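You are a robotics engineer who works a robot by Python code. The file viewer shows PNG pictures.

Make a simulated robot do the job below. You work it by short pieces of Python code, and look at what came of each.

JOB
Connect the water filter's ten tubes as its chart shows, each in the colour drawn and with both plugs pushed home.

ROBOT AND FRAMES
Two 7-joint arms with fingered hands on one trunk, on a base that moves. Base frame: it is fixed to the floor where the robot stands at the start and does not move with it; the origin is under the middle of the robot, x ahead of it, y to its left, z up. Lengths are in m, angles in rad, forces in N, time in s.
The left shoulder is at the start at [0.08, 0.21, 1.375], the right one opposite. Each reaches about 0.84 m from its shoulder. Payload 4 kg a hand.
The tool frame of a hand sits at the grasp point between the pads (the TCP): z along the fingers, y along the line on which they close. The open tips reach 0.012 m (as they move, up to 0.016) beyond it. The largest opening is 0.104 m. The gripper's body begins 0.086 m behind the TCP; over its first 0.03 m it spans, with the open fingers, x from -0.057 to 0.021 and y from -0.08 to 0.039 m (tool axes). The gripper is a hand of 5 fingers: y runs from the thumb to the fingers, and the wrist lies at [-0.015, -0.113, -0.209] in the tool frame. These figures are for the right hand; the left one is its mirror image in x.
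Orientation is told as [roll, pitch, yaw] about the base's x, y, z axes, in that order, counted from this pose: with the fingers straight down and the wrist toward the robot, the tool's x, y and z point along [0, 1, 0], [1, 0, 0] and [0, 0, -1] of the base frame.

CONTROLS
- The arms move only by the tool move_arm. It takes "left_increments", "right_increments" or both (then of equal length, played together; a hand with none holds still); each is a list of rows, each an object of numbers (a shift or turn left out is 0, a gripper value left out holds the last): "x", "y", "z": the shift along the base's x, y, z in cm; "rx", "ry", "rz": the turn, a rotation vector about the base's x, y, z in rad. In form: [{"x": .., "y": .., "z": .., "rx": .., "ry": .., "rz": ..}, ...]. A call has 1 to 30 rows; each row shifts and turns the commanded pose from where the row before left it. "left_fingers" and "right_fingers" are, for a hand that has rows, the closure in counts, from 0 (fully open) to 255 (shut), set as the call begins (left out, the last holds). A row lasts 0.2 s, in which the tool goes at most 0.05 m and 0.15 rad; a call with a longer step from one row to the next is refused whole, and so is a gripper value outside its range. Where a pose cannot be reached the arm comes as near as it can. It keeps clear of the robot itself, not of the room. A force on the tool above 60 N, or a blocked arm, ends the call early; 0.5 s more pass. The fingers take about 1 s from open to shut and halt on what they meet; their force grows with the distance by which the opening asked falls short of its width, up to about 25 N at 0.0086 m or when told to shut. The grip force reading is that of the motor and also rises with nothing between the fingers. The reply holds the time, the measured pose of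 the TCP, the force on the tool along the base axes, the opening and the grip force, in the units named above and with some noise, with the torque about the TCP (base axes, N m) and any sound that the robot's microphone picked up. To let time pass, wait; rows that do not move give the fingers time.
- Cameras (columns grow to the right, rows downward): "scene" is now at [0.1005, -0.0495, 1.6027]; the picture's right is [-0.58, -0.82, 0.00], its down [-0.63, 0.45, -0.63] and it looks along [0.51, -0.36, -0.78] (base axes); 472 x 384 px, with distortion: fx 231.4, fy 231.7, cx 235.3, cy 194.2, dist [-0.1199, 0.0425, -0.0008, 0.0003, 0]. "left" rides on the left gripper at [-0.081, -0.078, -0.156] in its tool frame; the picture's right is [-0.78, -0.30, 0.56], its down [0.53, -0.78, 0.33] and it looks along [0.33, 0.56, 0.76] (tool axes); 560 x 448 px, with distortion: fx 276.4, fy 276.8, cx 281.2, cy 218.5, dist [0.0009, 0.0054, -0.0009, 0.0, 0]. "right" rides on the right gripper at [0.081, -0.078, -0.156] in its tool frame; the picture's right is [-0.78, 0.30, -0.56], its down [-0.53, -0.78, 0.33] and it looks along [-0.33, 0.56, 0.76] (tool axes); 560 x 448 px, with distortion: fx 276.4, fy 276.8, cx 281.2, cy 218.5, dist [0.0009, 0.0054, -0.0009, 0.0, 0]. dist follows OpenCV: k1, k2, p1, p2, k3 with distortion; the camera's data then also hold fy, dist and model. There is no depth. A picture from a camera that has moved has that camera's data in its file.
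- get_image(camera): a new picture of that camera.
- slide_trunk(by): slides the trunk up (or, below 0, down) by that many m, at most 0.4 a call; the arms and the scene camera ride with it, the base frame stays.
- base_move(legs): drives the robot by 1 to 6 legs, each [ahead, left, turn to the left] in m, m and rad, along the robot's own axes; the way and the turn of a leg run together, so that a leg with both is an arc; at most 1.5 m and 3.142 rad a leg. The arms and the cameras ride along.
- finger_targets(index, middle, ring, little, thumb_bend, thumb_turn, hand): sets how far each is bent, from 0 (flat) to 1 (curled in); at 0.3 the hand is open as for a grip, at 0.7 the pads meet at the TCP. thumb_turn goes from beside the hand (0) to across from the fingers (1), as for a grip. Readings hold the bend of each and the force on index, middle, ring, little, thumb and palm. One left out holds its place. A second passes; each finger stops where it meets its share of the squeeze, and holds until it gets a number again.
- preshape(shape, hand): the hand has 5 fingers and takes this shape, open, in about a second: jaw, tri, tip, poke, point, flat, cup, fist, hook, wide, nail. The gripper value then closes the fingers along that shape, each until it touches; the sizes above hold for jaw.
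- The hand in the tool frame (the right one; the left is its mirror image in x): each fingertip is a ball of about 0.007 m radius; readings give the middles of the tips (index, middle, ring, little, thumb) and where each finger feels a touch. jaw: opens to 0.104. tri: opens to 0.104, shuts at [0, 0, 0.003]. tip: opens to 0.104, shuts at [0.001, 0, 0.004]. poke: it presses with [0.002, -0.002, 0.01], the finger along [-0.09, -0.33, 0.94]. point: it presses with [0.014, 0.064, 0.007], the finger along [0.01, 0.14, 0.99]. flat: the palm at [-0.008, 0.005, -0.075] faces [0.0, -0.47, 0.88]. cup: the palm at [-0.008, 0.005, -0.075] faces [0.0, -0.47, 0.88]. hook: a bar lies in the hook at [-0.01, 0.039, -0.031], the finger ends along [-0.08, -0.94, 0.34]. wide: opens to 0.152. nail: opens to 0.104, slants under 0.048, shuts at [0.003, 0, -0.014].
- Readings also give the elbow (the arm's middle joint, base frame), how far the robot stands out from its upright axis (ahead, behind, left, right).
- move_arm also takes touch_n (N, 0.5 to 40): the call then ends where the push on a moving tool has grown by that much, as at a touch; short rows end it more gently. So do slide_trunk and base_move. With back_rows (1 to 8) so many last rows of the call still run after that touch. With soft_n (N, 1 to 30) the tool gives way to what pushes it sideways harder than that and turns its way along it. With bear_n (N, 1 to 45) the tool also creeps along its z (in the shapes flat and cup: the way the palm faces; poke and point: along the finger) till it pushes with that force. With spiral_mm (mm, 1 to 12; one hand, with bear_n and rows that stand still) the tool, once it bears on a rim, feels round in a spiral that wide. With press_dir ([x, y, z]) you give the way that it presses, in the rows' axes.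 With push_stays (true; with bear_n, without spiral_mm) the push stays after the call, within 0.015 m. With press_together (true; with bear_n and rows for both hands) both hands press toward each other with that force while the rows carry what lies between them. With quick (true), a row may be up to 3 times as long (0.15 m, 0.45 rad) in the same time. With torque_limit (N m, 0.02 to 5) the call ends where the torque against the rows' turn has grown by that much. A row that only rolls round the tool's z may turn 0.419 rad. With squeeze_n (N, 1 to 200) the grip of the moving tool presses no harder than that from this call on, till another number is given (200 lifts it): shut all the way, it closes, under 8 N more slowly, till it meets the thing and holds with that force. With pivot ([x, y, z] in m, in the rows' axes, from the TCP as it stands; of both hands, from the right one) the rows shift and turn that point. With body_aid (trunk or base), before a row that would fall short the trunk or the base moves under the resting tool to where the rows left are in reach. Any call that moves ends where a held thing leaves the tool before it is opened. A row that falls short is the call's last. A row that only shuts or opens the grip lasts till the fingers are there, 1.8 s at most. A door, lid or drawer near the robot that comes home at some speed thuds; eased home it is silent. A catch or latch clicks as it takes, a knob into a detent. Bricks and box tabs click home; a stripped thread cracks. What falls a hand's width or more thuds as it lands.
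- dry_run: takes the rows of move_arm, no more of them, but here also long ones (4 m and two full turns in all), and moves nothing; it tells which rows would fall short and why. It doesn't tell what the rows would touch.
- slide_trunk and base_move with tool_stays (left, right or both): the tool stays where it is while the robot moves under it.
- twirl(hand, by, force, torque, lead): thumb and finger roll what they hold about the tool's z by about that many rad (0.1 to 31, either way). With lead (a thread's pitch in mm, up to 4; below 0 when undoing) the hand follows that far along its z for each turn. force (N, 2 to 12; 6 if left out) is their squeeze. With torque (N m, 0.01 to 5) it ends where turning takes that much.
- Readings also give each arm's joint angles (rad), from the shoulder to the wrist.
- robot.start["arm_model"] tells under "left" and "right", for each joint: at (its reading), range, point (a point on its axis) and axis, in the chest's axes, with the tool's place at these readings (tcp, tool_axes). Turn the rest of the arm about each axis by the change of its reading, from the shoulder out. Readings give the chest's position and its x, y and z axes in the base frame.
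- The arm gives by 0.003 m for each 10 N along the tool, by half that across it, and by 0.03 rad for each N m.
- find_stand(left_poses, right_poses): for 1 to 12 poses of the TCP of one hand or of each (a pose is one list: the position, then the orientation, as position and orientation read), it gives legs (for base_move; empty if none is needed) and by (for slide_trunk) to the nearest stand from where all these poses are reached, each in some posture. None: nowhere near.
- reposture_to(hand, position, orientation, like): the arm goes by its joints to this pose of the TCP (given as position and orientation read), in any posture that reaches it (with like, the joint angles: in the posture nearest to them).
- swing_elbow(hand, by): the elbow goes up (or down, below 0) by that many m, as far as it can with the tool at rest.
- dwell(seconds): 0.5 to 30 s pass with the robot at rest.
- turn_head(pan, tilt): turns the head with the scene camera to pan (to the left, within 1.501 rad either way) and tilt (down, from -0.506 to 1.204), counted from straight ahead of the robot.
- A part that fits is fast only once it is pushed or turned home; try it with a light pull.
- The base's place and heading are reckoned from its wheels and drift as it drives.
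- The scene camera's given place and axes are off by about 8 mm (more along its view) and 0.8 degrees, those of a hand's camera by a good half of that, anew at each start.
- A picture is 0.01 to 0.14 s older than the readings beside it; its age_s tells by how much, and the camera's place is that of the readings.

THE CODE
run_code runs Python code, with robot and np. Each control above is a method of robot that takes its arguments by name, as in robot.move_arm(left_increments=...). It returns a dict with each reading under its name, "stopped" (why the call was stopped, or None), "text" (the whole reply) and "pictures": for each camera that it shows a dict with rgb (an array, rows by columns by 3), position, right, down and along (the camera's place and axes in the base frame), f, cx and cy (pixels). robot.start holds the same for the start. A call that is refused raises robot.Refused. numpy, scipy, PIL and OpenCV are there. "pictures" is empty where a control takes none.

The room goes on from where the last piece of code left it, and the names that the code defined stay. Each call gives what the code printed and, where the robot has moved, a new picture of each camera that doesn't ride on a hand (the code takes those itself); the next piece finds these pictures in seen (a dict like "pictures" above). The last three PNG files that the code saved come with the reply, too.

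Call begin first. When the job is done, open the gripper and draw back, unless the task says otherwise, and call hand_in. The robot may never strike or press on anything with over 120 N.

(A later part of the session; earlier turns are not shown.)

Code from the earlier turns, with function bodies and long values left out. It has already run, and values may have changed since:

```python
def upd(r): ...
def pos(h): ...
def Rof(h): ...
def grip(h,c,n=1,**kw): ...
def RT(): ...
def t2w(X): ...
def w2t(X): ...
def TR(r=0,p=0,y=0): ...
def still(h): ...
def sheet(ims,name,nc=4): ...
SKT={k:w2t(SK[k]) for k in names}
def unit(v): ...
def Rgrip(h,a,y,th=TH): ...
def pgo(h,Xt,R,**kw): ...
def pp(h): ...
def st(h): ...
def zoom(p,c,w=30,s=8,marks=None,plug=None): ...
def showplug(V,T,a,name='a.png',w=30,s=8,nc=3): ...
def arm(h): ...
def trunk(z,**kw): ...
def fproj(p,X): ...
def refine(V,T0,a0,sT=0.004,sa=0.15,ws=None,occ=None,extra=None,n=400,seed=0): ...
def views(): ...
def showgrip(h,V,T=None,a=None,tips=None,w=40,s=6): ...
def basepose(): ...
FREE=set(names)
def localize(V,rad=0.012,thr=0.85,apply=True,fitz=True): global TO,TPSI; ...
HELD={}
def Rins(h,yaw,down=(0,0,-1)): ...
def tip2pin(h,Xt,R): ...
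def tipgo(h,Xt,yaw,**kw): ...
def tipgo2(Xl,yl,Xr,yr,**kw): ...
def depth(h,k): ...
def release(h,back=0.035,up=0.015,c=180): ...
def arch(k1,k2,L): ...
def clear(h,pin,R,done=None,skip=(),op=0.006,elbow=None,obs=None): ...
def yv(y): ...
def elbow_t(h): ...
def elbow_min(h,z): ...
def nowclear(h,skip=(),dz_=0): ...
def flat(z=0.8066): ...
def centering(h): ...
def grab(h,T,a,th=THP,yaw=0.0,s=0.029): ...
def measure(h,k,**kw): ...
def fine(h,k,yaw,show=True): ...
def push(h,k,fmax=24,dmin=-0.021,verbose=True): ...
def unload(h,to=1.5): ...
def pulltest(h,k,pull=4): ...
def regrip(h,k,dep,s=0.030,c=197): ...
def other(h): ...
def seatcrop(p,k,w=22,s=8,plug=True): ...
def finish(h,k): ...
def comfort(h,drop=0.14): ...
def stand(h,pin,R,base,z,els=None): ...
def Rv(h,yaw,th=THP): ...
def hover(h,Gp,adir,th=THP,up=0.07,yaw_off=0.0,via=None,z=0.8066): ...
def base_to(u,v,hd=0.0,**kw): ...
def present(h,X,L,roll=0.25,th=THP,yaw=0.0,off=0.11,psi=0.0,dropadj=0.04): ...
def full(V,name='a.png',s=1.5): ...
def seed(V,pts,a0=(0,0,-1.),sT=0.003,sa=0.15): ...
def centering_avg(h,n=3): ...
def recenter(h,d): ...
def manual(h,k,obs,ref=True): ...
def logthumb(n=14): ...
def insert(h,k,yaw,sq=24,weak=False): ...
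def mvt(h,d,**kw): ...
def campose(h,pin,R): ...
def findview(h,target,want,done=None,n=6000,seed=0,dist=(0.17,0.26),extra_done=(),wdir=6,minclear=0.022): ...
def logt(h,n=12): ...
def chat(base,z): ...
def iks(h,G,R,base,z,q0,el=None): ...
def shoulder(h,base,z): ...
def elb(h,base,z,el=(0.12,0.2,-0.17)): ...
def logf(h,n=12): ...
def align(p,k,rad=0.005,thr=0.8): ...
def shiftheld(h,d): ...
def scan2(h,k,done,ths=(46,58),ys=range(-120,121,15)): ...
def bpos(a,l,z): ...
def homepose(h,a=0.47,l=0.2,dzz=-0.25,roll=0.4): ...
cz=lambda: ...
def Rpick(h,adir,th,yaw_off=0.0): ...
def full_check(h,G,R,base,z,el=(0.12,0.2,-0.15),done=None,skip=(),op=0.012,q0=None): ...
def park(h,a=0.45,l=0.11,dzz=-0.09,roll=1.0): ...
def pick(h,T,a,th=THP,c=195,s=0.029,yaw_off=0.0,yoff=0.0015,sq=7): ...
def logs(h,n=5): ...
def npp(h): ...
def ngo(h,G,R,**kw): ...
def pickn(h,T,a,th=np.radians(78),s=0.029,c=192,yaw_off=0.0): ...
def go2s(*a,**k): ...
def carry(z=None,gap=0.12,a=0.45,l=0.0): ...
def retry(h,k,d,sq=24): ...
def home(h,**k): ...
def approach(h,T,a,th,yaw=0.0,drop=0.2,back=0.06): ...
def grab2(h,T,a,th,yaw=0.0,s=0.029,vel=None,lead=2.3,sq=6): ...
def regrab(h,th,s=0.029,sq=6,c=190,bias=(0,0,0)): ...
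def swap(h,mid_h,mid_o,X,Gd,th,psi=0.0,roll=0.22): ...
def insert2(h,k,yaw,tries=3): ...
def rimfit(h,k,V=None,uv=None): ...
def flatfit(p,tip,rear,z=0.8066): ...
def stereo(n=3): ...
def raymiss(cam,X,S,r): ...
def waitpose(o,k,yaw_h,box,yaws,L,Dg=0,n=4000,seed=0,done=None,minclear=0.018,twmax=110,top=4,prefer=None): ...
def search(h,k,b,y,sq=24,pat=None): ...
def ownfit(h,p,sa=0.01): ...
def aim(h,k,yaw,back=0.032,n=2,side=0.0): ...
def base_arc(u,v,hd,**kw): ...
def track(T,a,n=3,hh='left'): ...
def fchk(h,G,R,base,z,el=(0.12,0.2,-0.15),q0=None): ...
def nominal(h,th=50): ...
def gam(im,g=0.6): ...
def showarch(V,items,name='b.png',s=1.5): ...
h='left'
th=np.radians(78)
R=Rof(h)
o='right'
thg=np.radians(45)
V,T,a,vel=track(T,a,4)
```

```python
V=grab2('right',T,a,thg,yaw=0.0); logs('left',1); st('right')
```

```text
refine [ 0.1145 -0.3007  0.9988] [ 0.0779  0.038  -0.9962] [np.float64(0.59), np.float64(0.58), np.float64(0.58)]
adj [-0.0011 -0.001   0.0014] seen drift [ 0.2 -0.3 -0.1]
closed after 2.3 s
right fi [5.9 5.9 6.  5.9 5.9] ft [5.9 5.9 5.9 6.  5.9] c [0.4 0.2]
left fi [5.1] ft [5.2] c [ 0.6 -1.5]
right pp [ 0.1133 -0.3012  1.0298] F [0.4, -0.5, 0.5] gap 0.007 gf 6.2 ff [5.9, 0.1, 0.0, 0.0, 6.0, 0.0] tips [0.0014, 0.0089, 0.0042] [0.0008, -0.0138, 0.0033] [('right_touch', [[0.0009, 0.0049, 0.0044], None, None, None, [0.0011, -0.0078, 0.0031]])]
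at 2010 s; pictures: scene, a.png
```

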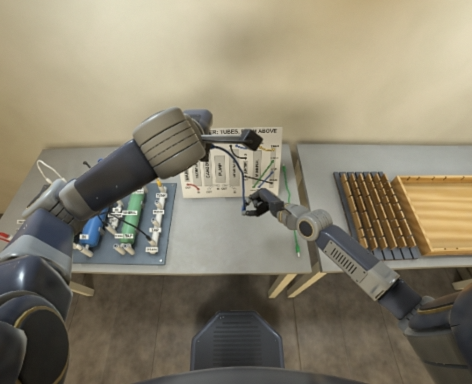

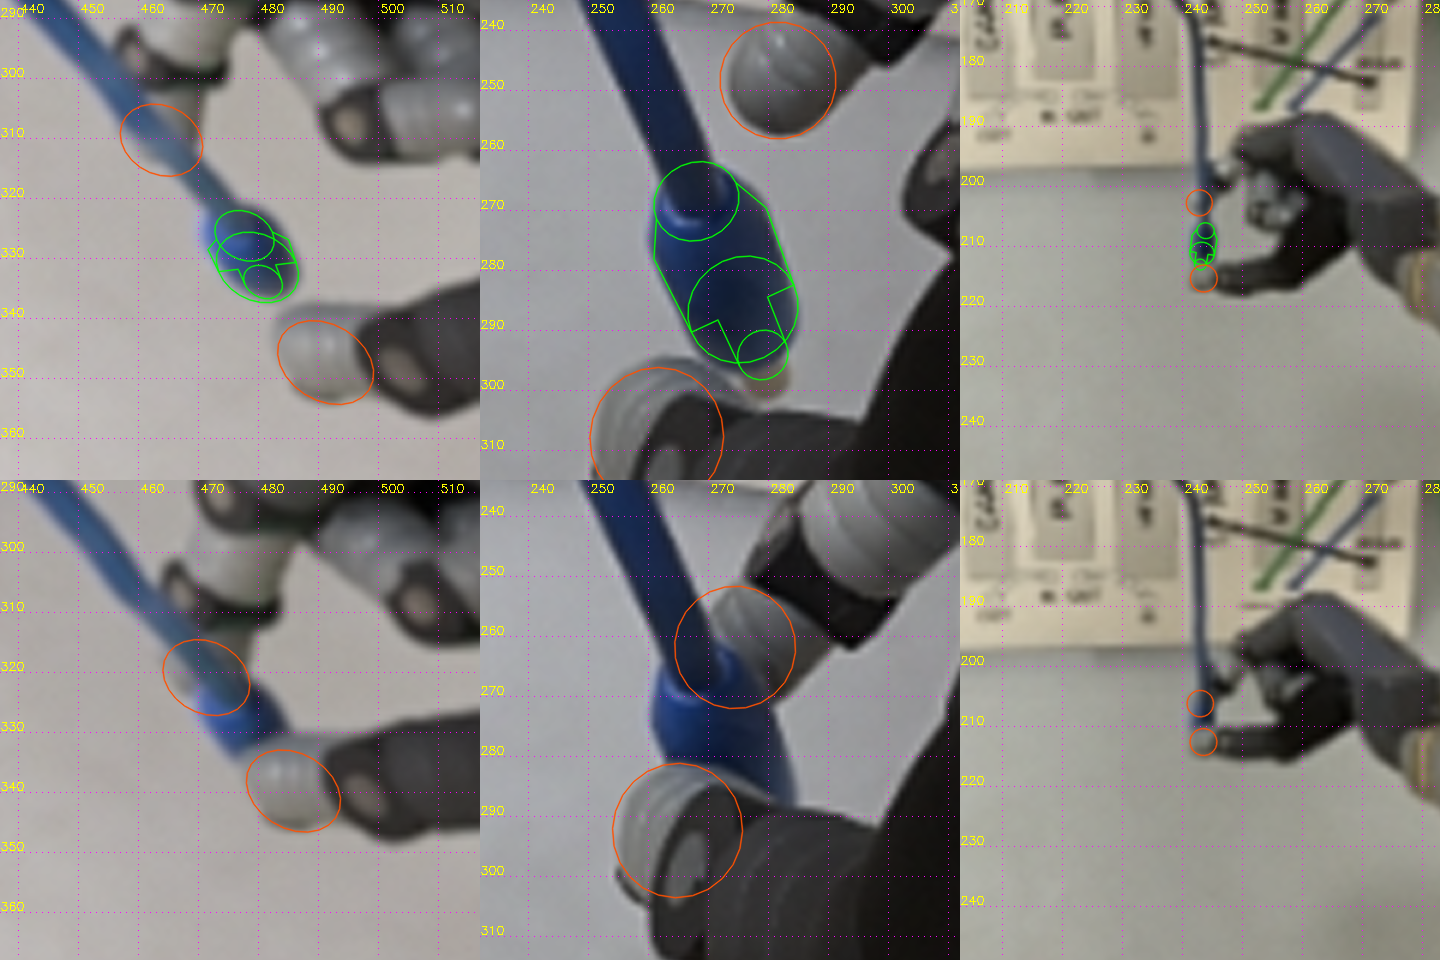

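```python
V=swap('right',[0.12,-0.37,1.18],[0.12,-0.15,1.23],[0.12,-0.36,1.31],[0.12,-0.22,1.07],thg,roll=0.3); full(V)
```

```text
right q [ 0.372  1.745 -1.468  1.826  1.07  -1.796  1.269] sh [-0.2736 -0.4846  1.4542] el [-0.0045 -0.6089  1.5041] wr [ 0.0049 -0.3086  1.5161]
left q [ 1.347  0.099 -1.417  1.67   0.782 -0.958  0.162] sh [-0.276  -0.0645  1.4537] el [-0.2896 -0.0347  1.1549] wr [ 0.0053 -0.0587  1.2086]
right fi [5.9 6.1] ft [6. 6.] c [-1.5 -0.3]
right fi [6.3 6.1] ft [6.2 6.2] c [ 0.5 -0.8]
left q [ 1.389  0.75  -1.897  1.574  1.332 -0.485  0.283] sh [-0.2756 -0.0634  1.4558] el [-0.2577  0.1455  1.2403] wr [0.0073 0.0124 1.1901]
at 2029 s; pictures: scene, a.png
```

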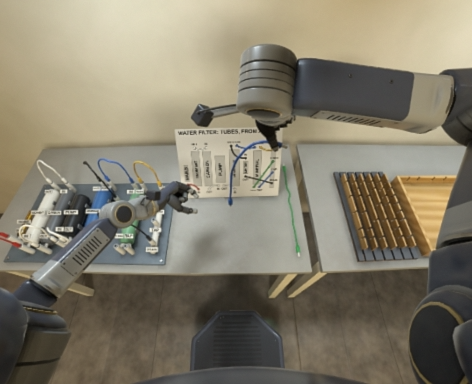

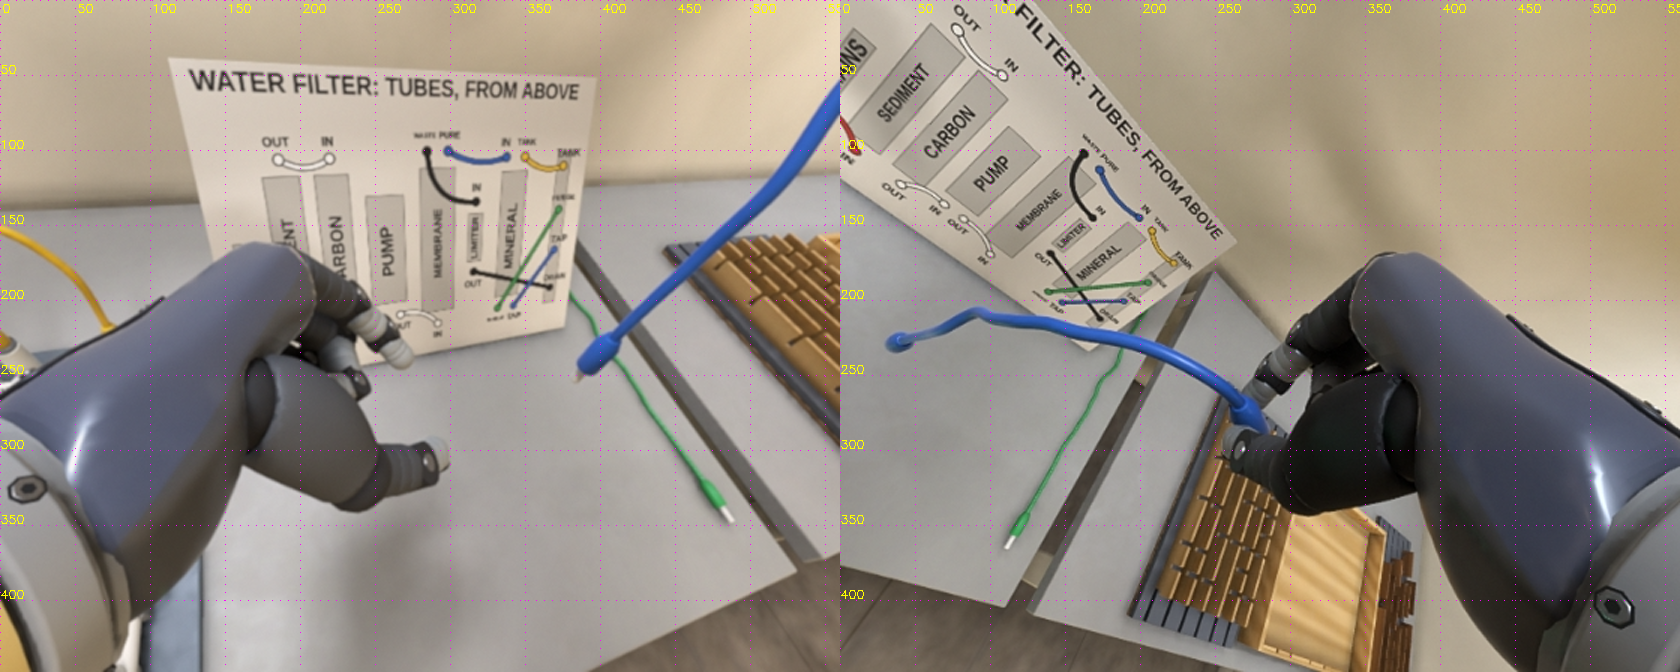

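```python
def surround(h,T,a,th,yaw,s=0.029,c=198):
    R=Rgrip(h,a@RT(),yv(yaw),th); b=unit((R[:,2]@RT())*[1,1,0]); yy=unit((R[:,1]@RT())*[1,1,0]); Gm=w2t(T-a*s)
    pgo(h,Gm+yy*0.001-b*0.03,R,step=0.02); pgo(h,Gm+yy*0.001,R,step=0.012); grip(h,c,1,squeeze_n=4); still(h)
    V4=views(); Tn,an=refine(V4,T,a,n=300,sT=0.002,sa=0.05); sheet(showgrip(h,V4,Tn,an),'a.png',3); d=w2t(Tn-an*s)-pp(h); print('b,y,z',np.round([d@b*1000,d@yy*1000,d[2]*1000],1)); return b,yy,Tn,an
def closeon(h,T,a):
    grip(h,255,1,squeeze_n=4); HELD[h]=((T-pos(h))@Rof(h),a@Rof(h)); grip(h,255,1,squeeze_n=6); logs(h,5); logs(other(h),1); st(h)
    V5=views(); sheet(showgrip(h,V5),'a.png',3)
T,a=seed(V,{0:(398,237),1:(39,227)})
thl=np.radians(45); Dg=-0.1
V,T,a=approach('left',T,a,thl,yaw=Dg,drop=0.23); V,T,a,vel=track(T,a,2,'right'); logs('right',1)
b,yy,Tn,an=surround('left',T,a,thl,Dg)
```

```text
[ 0.128  -0.2591  1.0495] [0.0007 0.0007]
refine [ 0.13   -0.2612  1.0223] [ 0.0792 -0.0611 -0.995 ] [np.float64(0.53), np.float64(0.56), np.float64(0.52)]
left q [ 1.176  0.759 -1.799  1.541  1.306 -0.511  0.346] sh [-0.2763 -0.0637  1.4559] el [-0.2148  0.1374  1.241 ] wr [ 0.0344 -0.0264  1.2023]
refine [ 0.1271 -0.2618  1.022 ] [ 0.0984 -0.0959 -0.9905] [np.float64(0.54), np.float64(0.52), np.float64(0.52)]
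refine [ 0.1266 -0.2617  1.0216] [ 0.0869 -0.0955 -0.9916] [np.float64(0.55), np.float64(0.52), np.float64(0.51)]
refine [ 0.1268 -0.2617  1.0217] [ 0.0895 -0.0939 -0.9915] [np.float64(0.55), np.float64(0.52), np.float64(0.52)]
t [2031.3 2031.6] vel mm/s [ 0.52 -0.08  0.37]
right fi [6.] ft [6.] c [-0.9 -0.7]
refine [ 0.1301 -0.26    1.0231] [ 0.0914 -0.0592 -0.9941] [np.float64(0.5), np.float64(0.52), np.float64(0.5)]
b,y,z [-0.4  2.   0.5]
at 2036 s; pictures: scene, a.png
```

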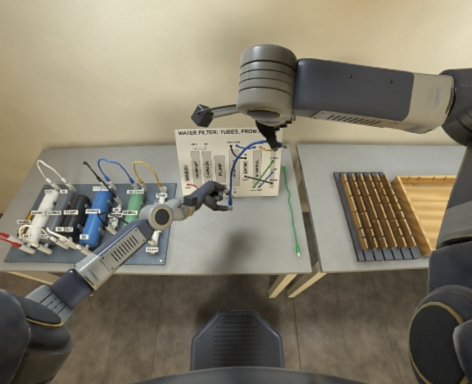

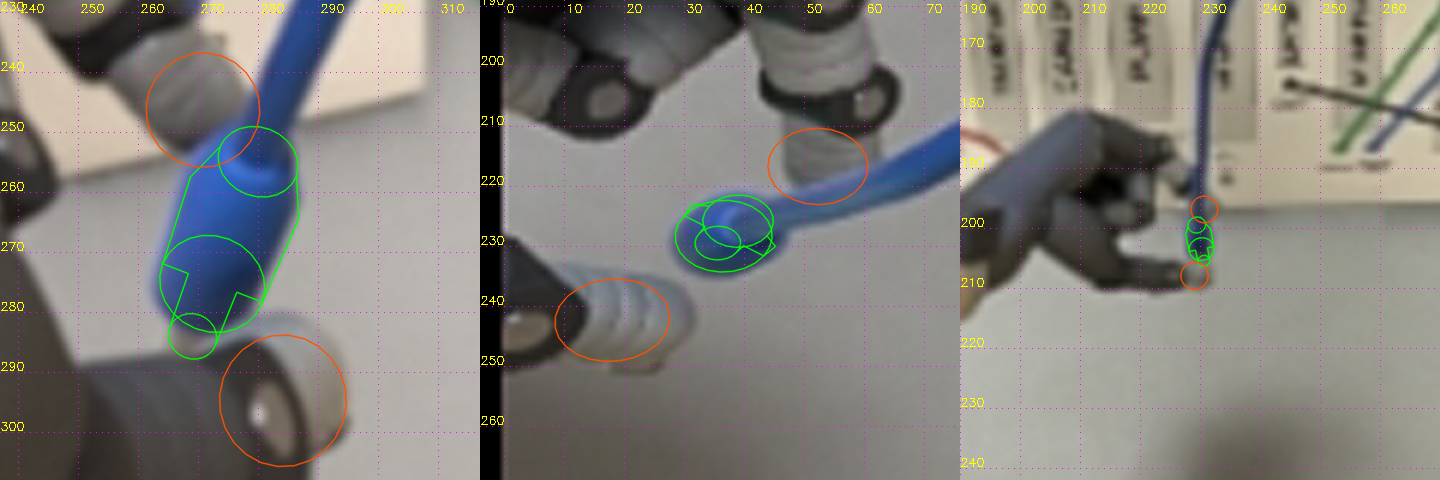

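```python
mvt('left',yy*0.002-b*0.0003); closeon('left',Tn,an)
```

```text
left fi [6. 6. 6. 6. 6.] ft [5.9 6.  6.1 6.  6. ] c [ 0.4 -0.4]
right fi [6.] ft [5.9] c [-0.5 -0.1]
left pp [ 0.1271 -0.2588  1.0507] F [-0.1, 0.5, 0.0] gap 0.0086 gf 5.8 ff [6.0, 0.0, 0.0, 0.0, 6.0, 0.1] tips [-0.0012, 0.011, 0.0041] [-0.0004, -0.012, 0.0031] [('left_touch', [[-0.001, 0.0059, 0.0037], None, None, None, [0.0004, -0.0071, 0.0036]])]
at 2041 s; pictures: scene, a.png
```

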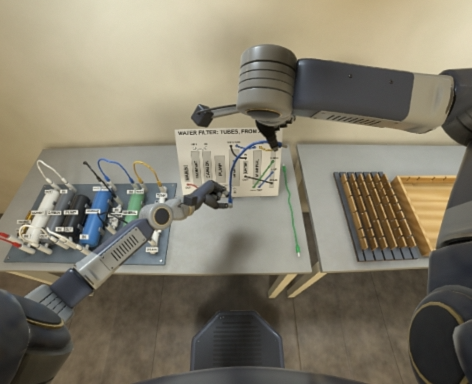

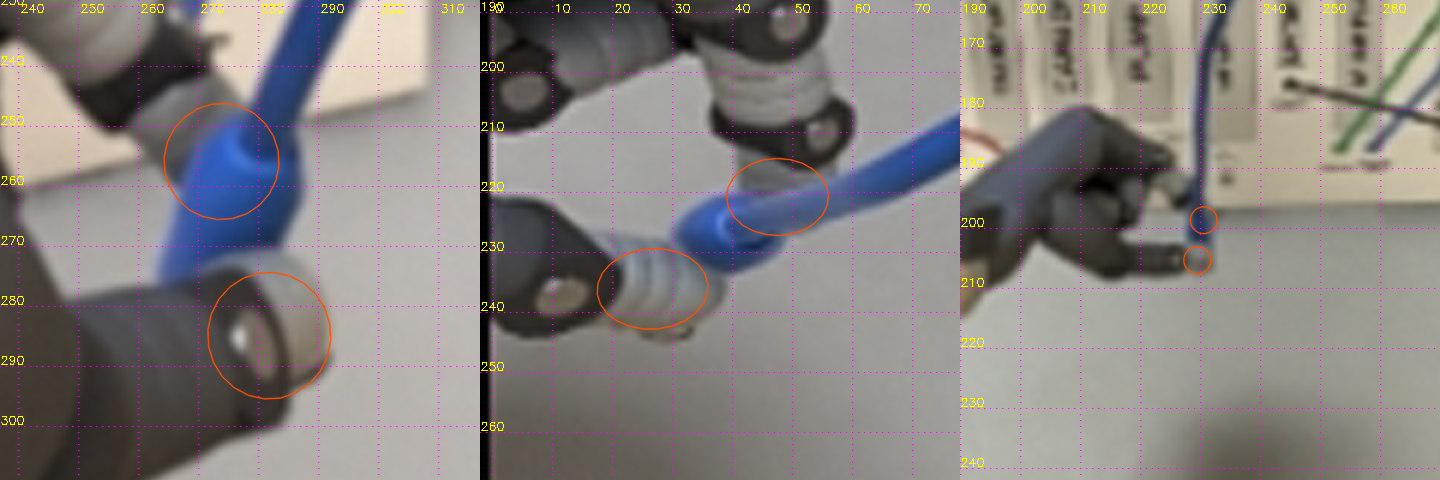

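```python
carry(1.14,gap=0.13,a=0.47); comfort('left',0.19); comfort('right',0.19); logs('left',2); logs('right',2)
V=stereo()
for base,z in [((-0.36,0.0,0.3),1.28),((-0.36,0.05,0.2),1.28),((-0.34,-0.05,0.4),1.28),((-0.36,0.0,0.3),1.24)]:
    for hh,kk,ys_ in [('left','minTAP',(30,45)),('right','TAP',(10,25))]:
        for y_ in ys_:
            R=Rins(hh,np.radians(y_)); print(y_,end=' '); full_check(hh,tip2pin(hh,SKT[kk]-[0,0,0.014],R),R,base,z,skip=[kk],op=0.003,el=(0.1,0.2,-0.18))
```

```text
left fi [5.9 5.9] ft [5.9 6.1] c [ 0.6 -0. ]
right fi [6.6 6.6] ft [6.7 6.7] c [-0.8 -0.4]
refine [ 0.1126 -0.2075  1.1414] [-0.0963 -0.0244 -0.9951] [np.float64(0.49), np.float64(0.37)]
left tip [ 0.0179 -0.0019  0.021 ] axis [ 0.7153 -0.1013  0.6914] theta 46.0 s_grip 0.0256 off [-0.0004 -0.0012  0.0003]
refine [ 0.112  -0.3392  1.1395] [-0.0769 -0.0527 -0.9956] [np.float64(0.43), np.float64(0.48)]
right tip [-0.0211 -0.0004  0.0238] axis [-0.7394 -0.0301  0.6726] theta 47.7 s_grip 0.0299 off [ 0.0001 -0.002   0.    ]
refine [ 0.1133 -0.2064  1.1427] [-0.0845  0.0037 -0.9964] [np.float64(0.49), np.float64(0.38)]
left tip [ 0.0176 -0.0013  0.0193] axis [ 0.7354 -0.0895  0.6717] theta 47.6 s_grip 0.0242 off [-0.0006 -0.0014  0.0005]
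refine [ 0.1119 -0.3396  1.1398] [-0.0871 -0.0561 -0.9946] [np.float64(0.45), np.float64(0.48)]
right tip [-0.0211 -0.0005  0.0233] axis [-0.7415 -0.0403  0.6698] theta 47.9 s_grip 0.0296 off [ 0.0003 -0.0021  0.0002]
refine [ 0.1129 -0.2065  1.143 ] [-0.093   0.0008 -0.9957] [np.float64(0.49), np.float64(0.38)]
left tip [ 0.0173 -0.0016  0.0193] axis [ 0.7328 -0.098   0.6733] theta 47.4 s_grip 0.024 off [-0.0006 -0.0012  0.0005]
refine [ 0.1118 -0.3396  1.1402] [-0.0887 -0.061  -0.9942] [np.float64(0.44), np.float64(0.47)]
right tip [-0.0209 -0.0006  0.023 ] axis [-0.7447 -0.0419  0.6661] theta 48.2 s_grip 0.0293 off [ 0.0003 -0.0021  0.0002]
left (array([ 0.0176, -0.0016,  0.0199]), array([ 0.7279, -0.0963,  0.6789]))
right (array([-0.021 , -0.0005,  0.0234]), array([-0.7419, -0.0374,  0.6695]))
30 left [-0.36  0.    0.3 ] 1.28 [ 1.04  0.84 -2.3   1.84 -0.53 -0.7   2.44] e0.000 m0.26 el [-0.31  0.45  1.09] wr [-0.15  0.21  1.02] (0.015, 'curl', 'minFR')
45 left [-0.36  0.    0.3 ] 1.28 [ 0.91  0.74 -2.3   1.85 -0.58 -1.1   2.57] e0.000 m0.26 el [-0.29  0.43  1.07] wr [-0.16  0.16  1.02] (0.018, 'index', 'minFR')
10 right [-0.36  0.    0.3 ] 1.28 [ 1.24  0.93 -2.02  1.62  0.82 -0.21  1.1 ] e0.000 m0.54 el [-0.09 -0.39  1.11] wr [ 0.06 -0.14  1.02] (0.043, 'thumb', 'plug DRAIN')
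25 right [-0.36  0.    0.3 ] 1.28 [ 1.18  0.9  -1.84  1.44  1.84 -0.47 -0.07] e0.000 m0.69 el [-0.08 -0.37  1.1 ] wr [ 0.12 -0.16  1.02] (0.04, 'curl', 'FRIDGE')
30 left [-0.36  0.05  0.2 ] 1.28 [ 0.99  0.8  -2.35  1.87 -0.58 -0.91  2.51] e0.000 m0.22 el [-0.25  0.48  1.08] wr [-0.15  0.21  1.02] (0.015, 'curl', 'minFR')
45 left [-0.36  0.05  0.2 ] 1.28 [ 0.83  0.67 -2.3   1.84 -0.6  -1.29  2.61] e0.000 m0.27 el [-0.24  0.45  1.05] wr [-0.16  0.16  1.02] (0.018, 'index', 'minFR')
10 right [-0.36  0.05  0.2 ] 1.28 [ 1.23  0.92 -1.96  1.56  1.42 -0.26  0.45] e0.000 m0.60 el [-0.13 -0.36  1.11] wr [ 0.06 -0.14  1.02] (0.043, 'thumb', 'plug DRAIN')
25 right [-0.36  0.05  0.2 ] 1.28 [ 1.13  0.89 -1.77  1.37  1.93 -0.59 -0.21] e0.000 m0.74 el [-0.11 -0.34  1.1 ] wr [ 0.12 -0.16  1.02] (0.04, 'curl', 'FRIDGE')
30 left [-0.34 -0.05  0.4 ] 1.28 [ 1.11  0.89 -2.3   1.83 -0.48 -0.52  2.36] e0.000 m0.27 el [-0.35  0.42  1.1 ] wr [-0.15  0.21  1.02] (0.015, 'curl', 'minFR')
45 left [-0.34 -0.05  0.4 ] 1.28 [ 1.01  0.81 -2.34  1.87 -0.58 -0.93  2.54] e0.000 m0.22 el [-0.33  0.4   1.08] wr [-0.16  0.16  1.02] (0.018, 'index', 'minFR')
10 right [-0.34 -0.05  0.4 ] 1.28 [ 1.26  0.95 -2.12  1.71  0.03 -0.28  1.95] e0.000 m0.44 el [-0.03 -0.41  1.12] wr [ 0.06 -0.14  1.02] (0.043, 'thumb', 'plug DRAIN')
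25 right [-0.34 -0.05  0.4 ] 1.28 [ 1.24  0.92 -1.96  1.56  1.6  -0.3   0.23] e0.000 m0.60 el [-0.04 -0.41  1.11] wr [ 0.12 -0.16  1.02] (0.04, 'curl', 'FRIDGE')
30 left [-0.36  0.    0.3 ] 1.24 [ 1.07  0.87 -2.23  1.96 -0.37 -0.75  2.27] e0.000 m0.33 el [-0.31  0.46  1.05] wr [-0.15  0.21  1.02] (0.015, 'curl', 'minFR')
45 left [-0.36  0.    0.3 ] 1.24 [ 0.91  0.76 -2.24  1.97 -0.49 -1.16  2.45] e0.000 m0.33 el [-0.29  0.43  1.03] wr [-0.16  0.16  1.02] (0.018, 'index', 'minFR')
10 right [-0.36  0.    0.3 ] 1.24 [ 1.28  0.93 -1.92  1.72  0.89 -0.35  1.03] e0.000 m0.58 el [-0.1  -0.39  1.07] wr [ 0.06 -0.14  1.02] (0.043, 'thumb', 'plug DRAIN')
25 right [-0.36  0.    0.3 ] 1.24 [ 1.21  0.9  -1.74  1.55  1.65 -0.57  0.13] e0.000 m0.66 el [-0.09 -0.38  1.06] wr [ 0.12 -0.16  1.02] (0.04, 'curl', 'FRIDGE')
at 2048 s; pictures: scene, a.png
```

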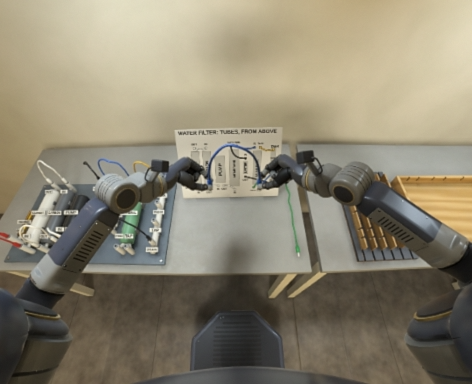

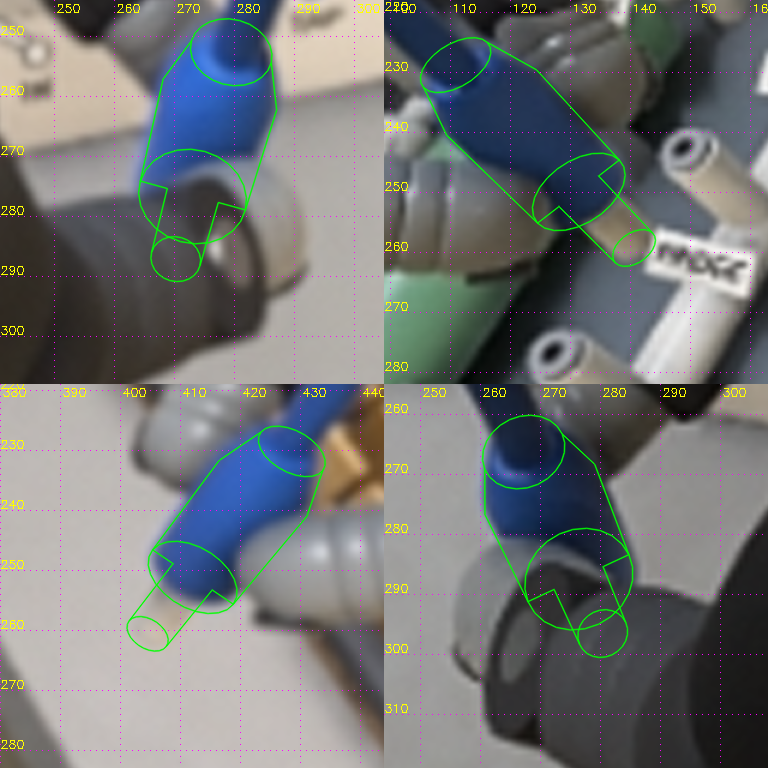

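```python
k='minTAP'; yl=np.radians(38)
o_=waitpose('right',k,yl,[(0.05,0.2),(-0.03,0.07),(0.9,0.96)],(5,60),0.295,Dg=-6,n=7000,twmax=110,minclear=0.02,top=8,prefer=30)
base_arc(-0.37,0.02,0.28); logs('left',1); logs('right',1)
V=views(); localize(V,rad=0.015); print(basepose(),pp('left'),pp('right'))
```

```text
[ 0.128 -0.016  0.906] 29 0.011 (0.065, 'index', 'TAP') 13 41 [131. 272.]
[ 0.128 -0.01   0.913] 29 0.01 (0.065, 'thumb', 'arch limOUT') 12 43 [138. 278.]
[ 0.132 -0.026  0.912] 26 0.011 (0.076, 'index', 'TAP') 11 41 [123. 279.]
[0.187 0.003 0.907] 49 0.012 (0.061, 'index', 'FRIDGE') -3 39 [120. 264.]
[0.197 0.014 0.91 ] 41 0.012 (0.055, 'index', 'FRIDGE') -21 41 [ 95. 302.]
[ 0.12  -0.022  0.903] 34 0.011 (0.068, 'index', 'TAP') 25 40 [144. 250.]
[ 0.141 -0.029  0.905] 23 0.01 (0.073, 'index', 'TAP') 5 40 [105. 288.]
[0.131 0.004 0.916] 29 0.01 (0.056, 'thumb', 'arch limOUT') 5 45 [142. 289.]
base [-0.371  0.02   0.277] None []
left fi [6.] ft [6.] c [-0.1 -0.4]
right fi [6.2] ft [6.2] c [-0.8  0.2]
loc n 5 d [-0.0016  0.0049  0.0003  0.012 ] med 0.48 max 0.97 TOz -0.0002
(np.float64(-0.3719064274760513), np.float64(0.022869773958364353), np.float64(0.26524389749281846)) [0.0636 0.2151 1.1671] [0.0986 0.0867 1.1692]
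at 2051 s; pictures: scene
```

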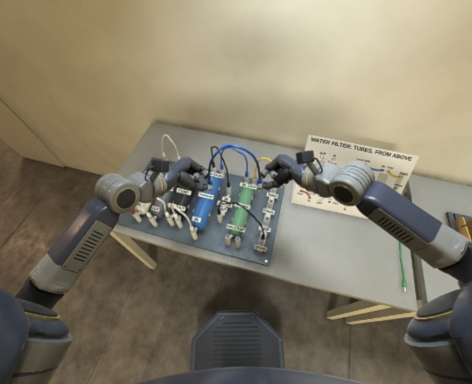

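```python
W=np.array([0.14,0.0,0.915]); yw=np.radians(28)
for dzz in (0.2,0.15,0.1,0.05,0.0,-0.025):
    R=Rins('left',yl); Rr=Rins('right',yw)
    print(dzz,clear('left',tip2pin('left',SKT[k]+[0,0,0.012+dzz],R),R,skip=[k],op=0.003),clear('right',tip2pin('right',W+[0,0,max(dzz,0)],Rr),Rr,op=0.003))
tipgo2(SKT[k]+[-0.004,0,0.225],yl,W+[0,0,0.2],yw,step=0.02,rstep=0.07); logs('left',1); logs('right',1); arm('left'); arm('right')
trunk(cz()-0.12); logs('left',1); logs('right',1); print(nowclear('left',skip=[k]),nowclear('right'))
V=views(); localize(V,rad=0.008); full(V)
```

```text
0.2 (0.092, 'index', 'arch limOUT') (0.157, 'thumb', 'arch limOUT')
0.15 (0.051, 'index', 'arch limOUT') (0.12, 'thumb', 'arch limOUT')
0.1 (0.032, 'index', 'arch limOUT') (0.091, 'thumb', 'arch limOUT')
0.05 (0.048, 'index', 'arch limOUT') (0.073, 'thumb', 'arch limOUT')
0.0 (0.039, 'index', 'minFR') (0.063, 'index', 'TAP')
-0.025 (0.018, 'curl', 'minFR') (0.063, 'index', 'TAP')
left fi [5.9] ft [5.9] c [2.  0.3]
right fi [6.1] ft [6.2] c [-0.6 -0.3]
left q [ 1.623  0.347 -2.426  2.026 -0.407 -0.859  1.707] sh [-0.351   0.2483  1.4562] el [-0.4002  0.3542  1.1792] wr [-0.1631  0.1848  1.2533]
right q [ 1.311  0.979 -1.686  1.559  1.857 -0.759 -0.056] sh [-0.2385 -0.1563  1.4563] el [-0.1289 -0.3822  1.2909] wr [ 0.1116 -0.2028  1.2714]
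left fi [6.] ft [6.] c [ 0.2 -0.8]
right fi [6.2] ft [6.2] c [-0.2  0.3]
(0.034, 'index', 'arch limOUT') (0.081, 'thumb', 'arch limOUT')
loc n 4 d [ 0.0005 -0.0003 -0.0014 -0.0078] med 0.42 max 0.69 TOz -0.0016
at 2057 s; pictures: scene, a.png
```

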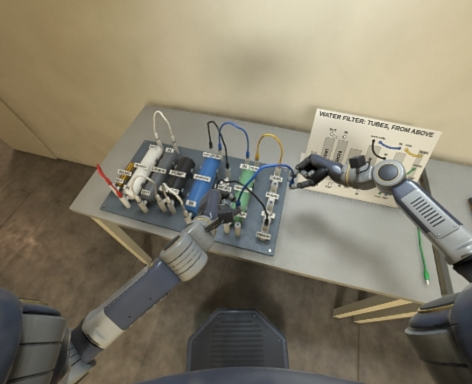

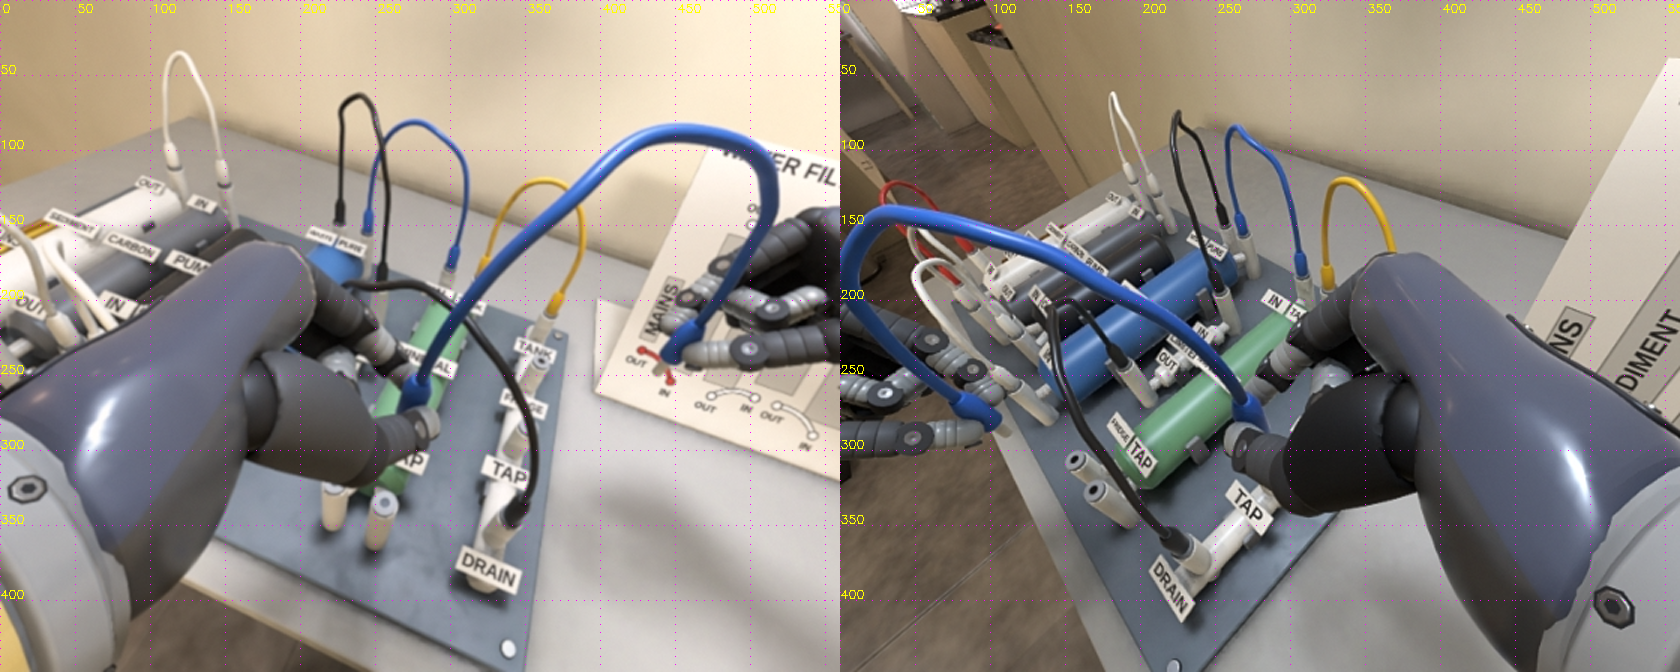

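```python
trunk(cz()-0.08); logs('left',1); logs('right',1); h='left'; print(depth(h,k))
tipgo(h,SKT[k]+[0,0,0.016],yl,step=0.008,rstep=0.04); arm('left')
V=measure(h,k,sT=0.003,sa=0.1,n=600); logs(h,1); full(V,'b.png')
```

```text
left fi [5.5] ft [5.5] c [-1.3 -0.2]
right fi [6.2] ft [6.2] c [-0.5 -0.1]
[-0.0036 -0.0004  0.0255]
left q [ 1.548  0.367 -2.377  1.993 -0.419 -0.846  1.758] sh [-0.3527  0.2447  1.2583] el [-0.3967  0.3582  0.9834] wr [-0.1608  0.1827  1.0465]
 align left ['TAP'] [-0.9  0.3 -1.2]
 align right ['minTAP'] [ 1.2 -0.1 -0.4]
refine [0.0454 0.1313 0.8965] [ 0.0277  0.0333 -0.9991] [np.float64(0.47), np.float64(0.43)]
left tip [ 0.019  -0.0002  0.0209] axis [ 0.7341 -0.0565  0.6767] theta 47.3 s_grip 0.0261 off [-0.0003 -0.002   0.0001]
offset [ 1.   0.3 13.8]
left fi [6.] ft [5.9] c [-1.2  0.1]
at 2061 s; pictures: scene, a.png, b.png
```

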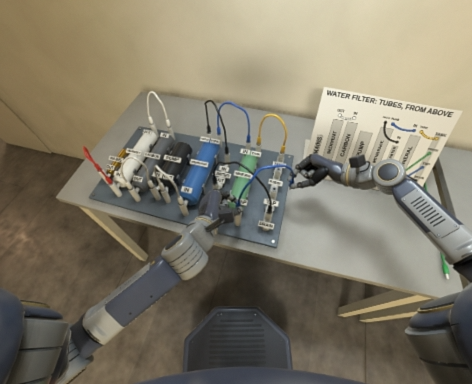

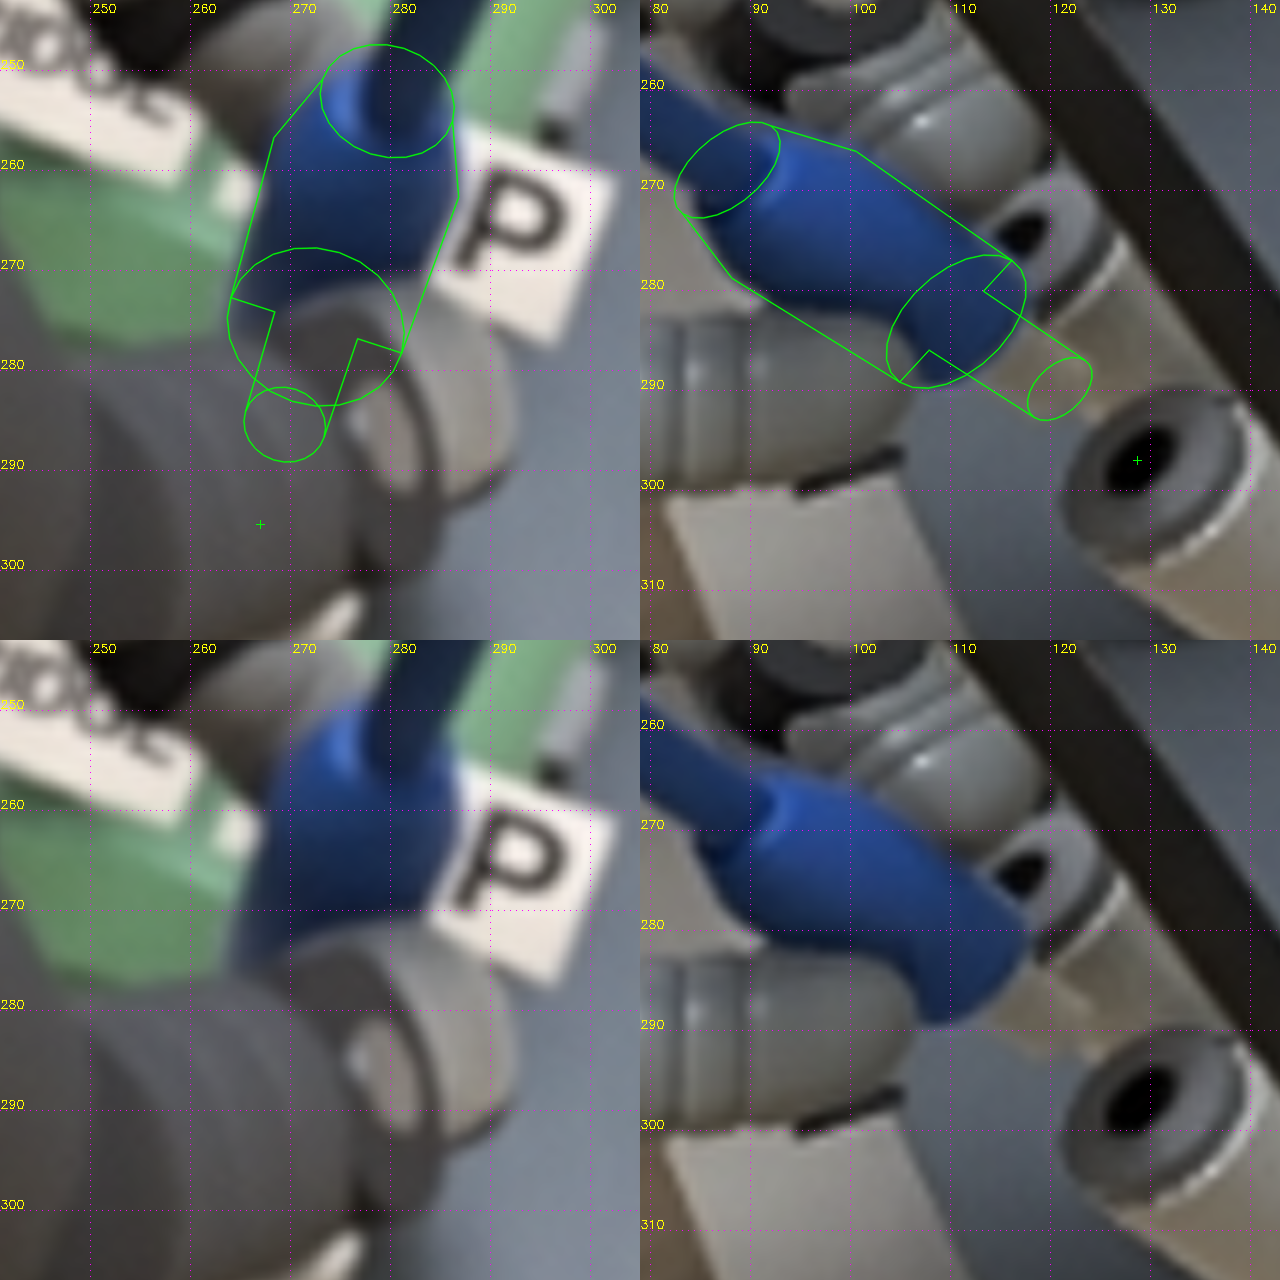

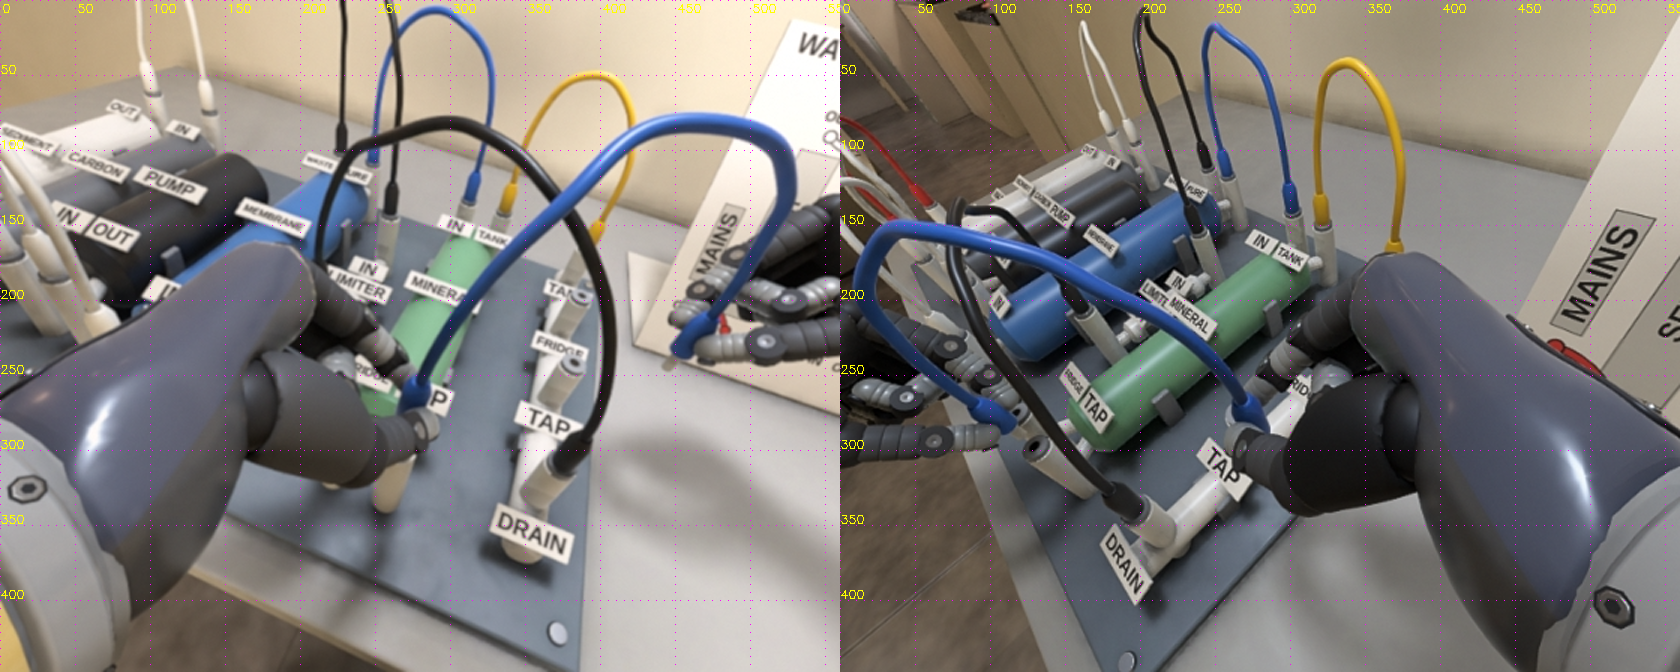

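```python
def rimshow(h,k,V=None):
    V=V or views(); p=align(V[0 if h=='right' else 1],k); c=fproj(p,t2w(SKT[k]+[0,0,0.004])[None])[0]
    print('socket px',np.round(fproj(p,t2w(SKT[k])[None])[0],1))
    sheet([gam(zoom(p,c,16,20,marks=[t2w(SKT[k])]),0.8)],'b.png',1); return p
res=insert2(h,k,yl,tries=0)
if res!='snap': p=rimshow(h,k)
```

```text
align left ['TAP'] [-1.7 -0.6 -1.6]
 align right ['minTAP'] [ 1.2 -0.1 -0.4]
refine [0.045  0.1295 0.8921] [ 0.0003 -0.0349 -0.9994] [np.float64(0.42), np.float64(0.44)]
left tip [ 0.0194 -0.0015  0.0211] axis [ 0.7162 -0.074   0.694 ] theta 45.9 s_grip 0.0265 off [-0.0008 -0.0012  0.0007]
offset [ 0.5 -1.6  9.4]
pre [-1.3  1.8  2.7]
push minTAP force 1.4/0 -1.4/0 -1.8/2 -3.2/2 -3.6/3 -4.3/6 | lat [-1.6  1.2] [ 0.7 -0.5]
push minTAP snap -6.3/4 -8.7/4 -9.0/6 -10.3/8 -11.1/10 -11.6/12 -14.8/10 heard: snap | lat [-1.4  0.6] [0.5 0.1]
pull minTAP F -3.9 moved mm 1.0 depth -12.1 
push minTAP force -12.3/-1 -14.0/4 -14.2/6 -13.5/9 -15.9/10 -16.4/11 -16.8/14 | lat [-1.5  0.2] [ 0.1 -0.1]
RESULT minTAP snap
left pp [0.0432 0.1302 0.8952] F [0.4, -1.0, -0.2] gap 0.0061 gf 24.2 ff [23.9, 0.1, 0.1, 0.0, 24.2, 0.1] tips [-0.0013, 0.0106, 0.0035] [-0.0009, -0.0107, 0.0036] [('left_touch', [[-0.0009, 0.0058, 0.0041], None, None, None, [-0.0013, -0.0055, 0.0029]])]
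at 2077 s; pictures: scene, a.png
```

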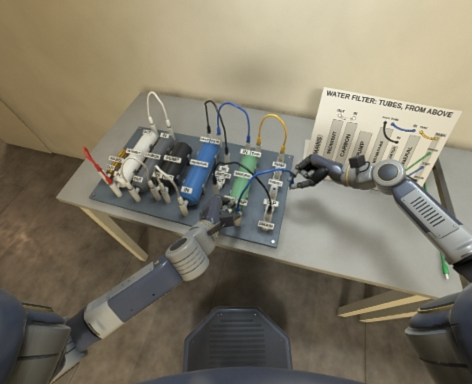

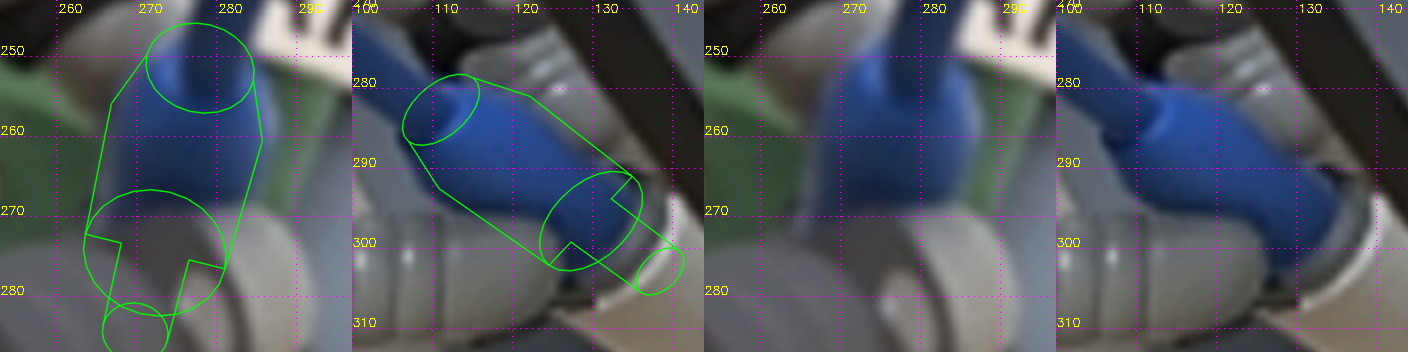

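```python
release('left',back=0.035,up=0.005,c=192); FREE.discard('minTAP')
k='TAP'; h='right'; yr=np.radians(22)
tipgo(h,SKT[k]+[0,0,0.03],yr,step=0.01,rstep=0.04); logs(h,1); arm(h)
V=views(); localize(V,rad=0.006); 
tipgo(h,SKT[k]+[0,0,0.016],yr,step=0.008,rstep=0.04)
V=measure(h,k,sT=0.003,sa=0.1,n=600); logs(h,1); full(V,'b.png')
```

```text
right fi [6.3] ft [6.2] c [-0.6 -0.9]
right q [ 1.213  1.014 -1.763  1.609  1.67  -0.531  0.239] sh [-0.2369 -0.158   1.2597] el [-0.1    -0.3761  1.1045] wr [ 0.1021 -0.1559  1.0725]
too few 1
 align left ['FRIDGE'] [-0.3  1.9 -1.4]
 align right none
refine [0.151  0.0431 0.898 ] [-0.022   0.0166 -0.9996] [np.float64(0.5), np.float64(0.39)]
right tip [-0.0221 -0.002   0.0252] axis [-0.723  -0.0503  0.6891] theta 46.4 s_grip 0.0315 off [ 0.0002 -0.0015  0.0001]
offset [-1.3 -0.7 15.3]
right fi [6.2] ft [6.2] c [-0.1  0.9]
at 2083 s; pictures: scene, a.png, b.png
```

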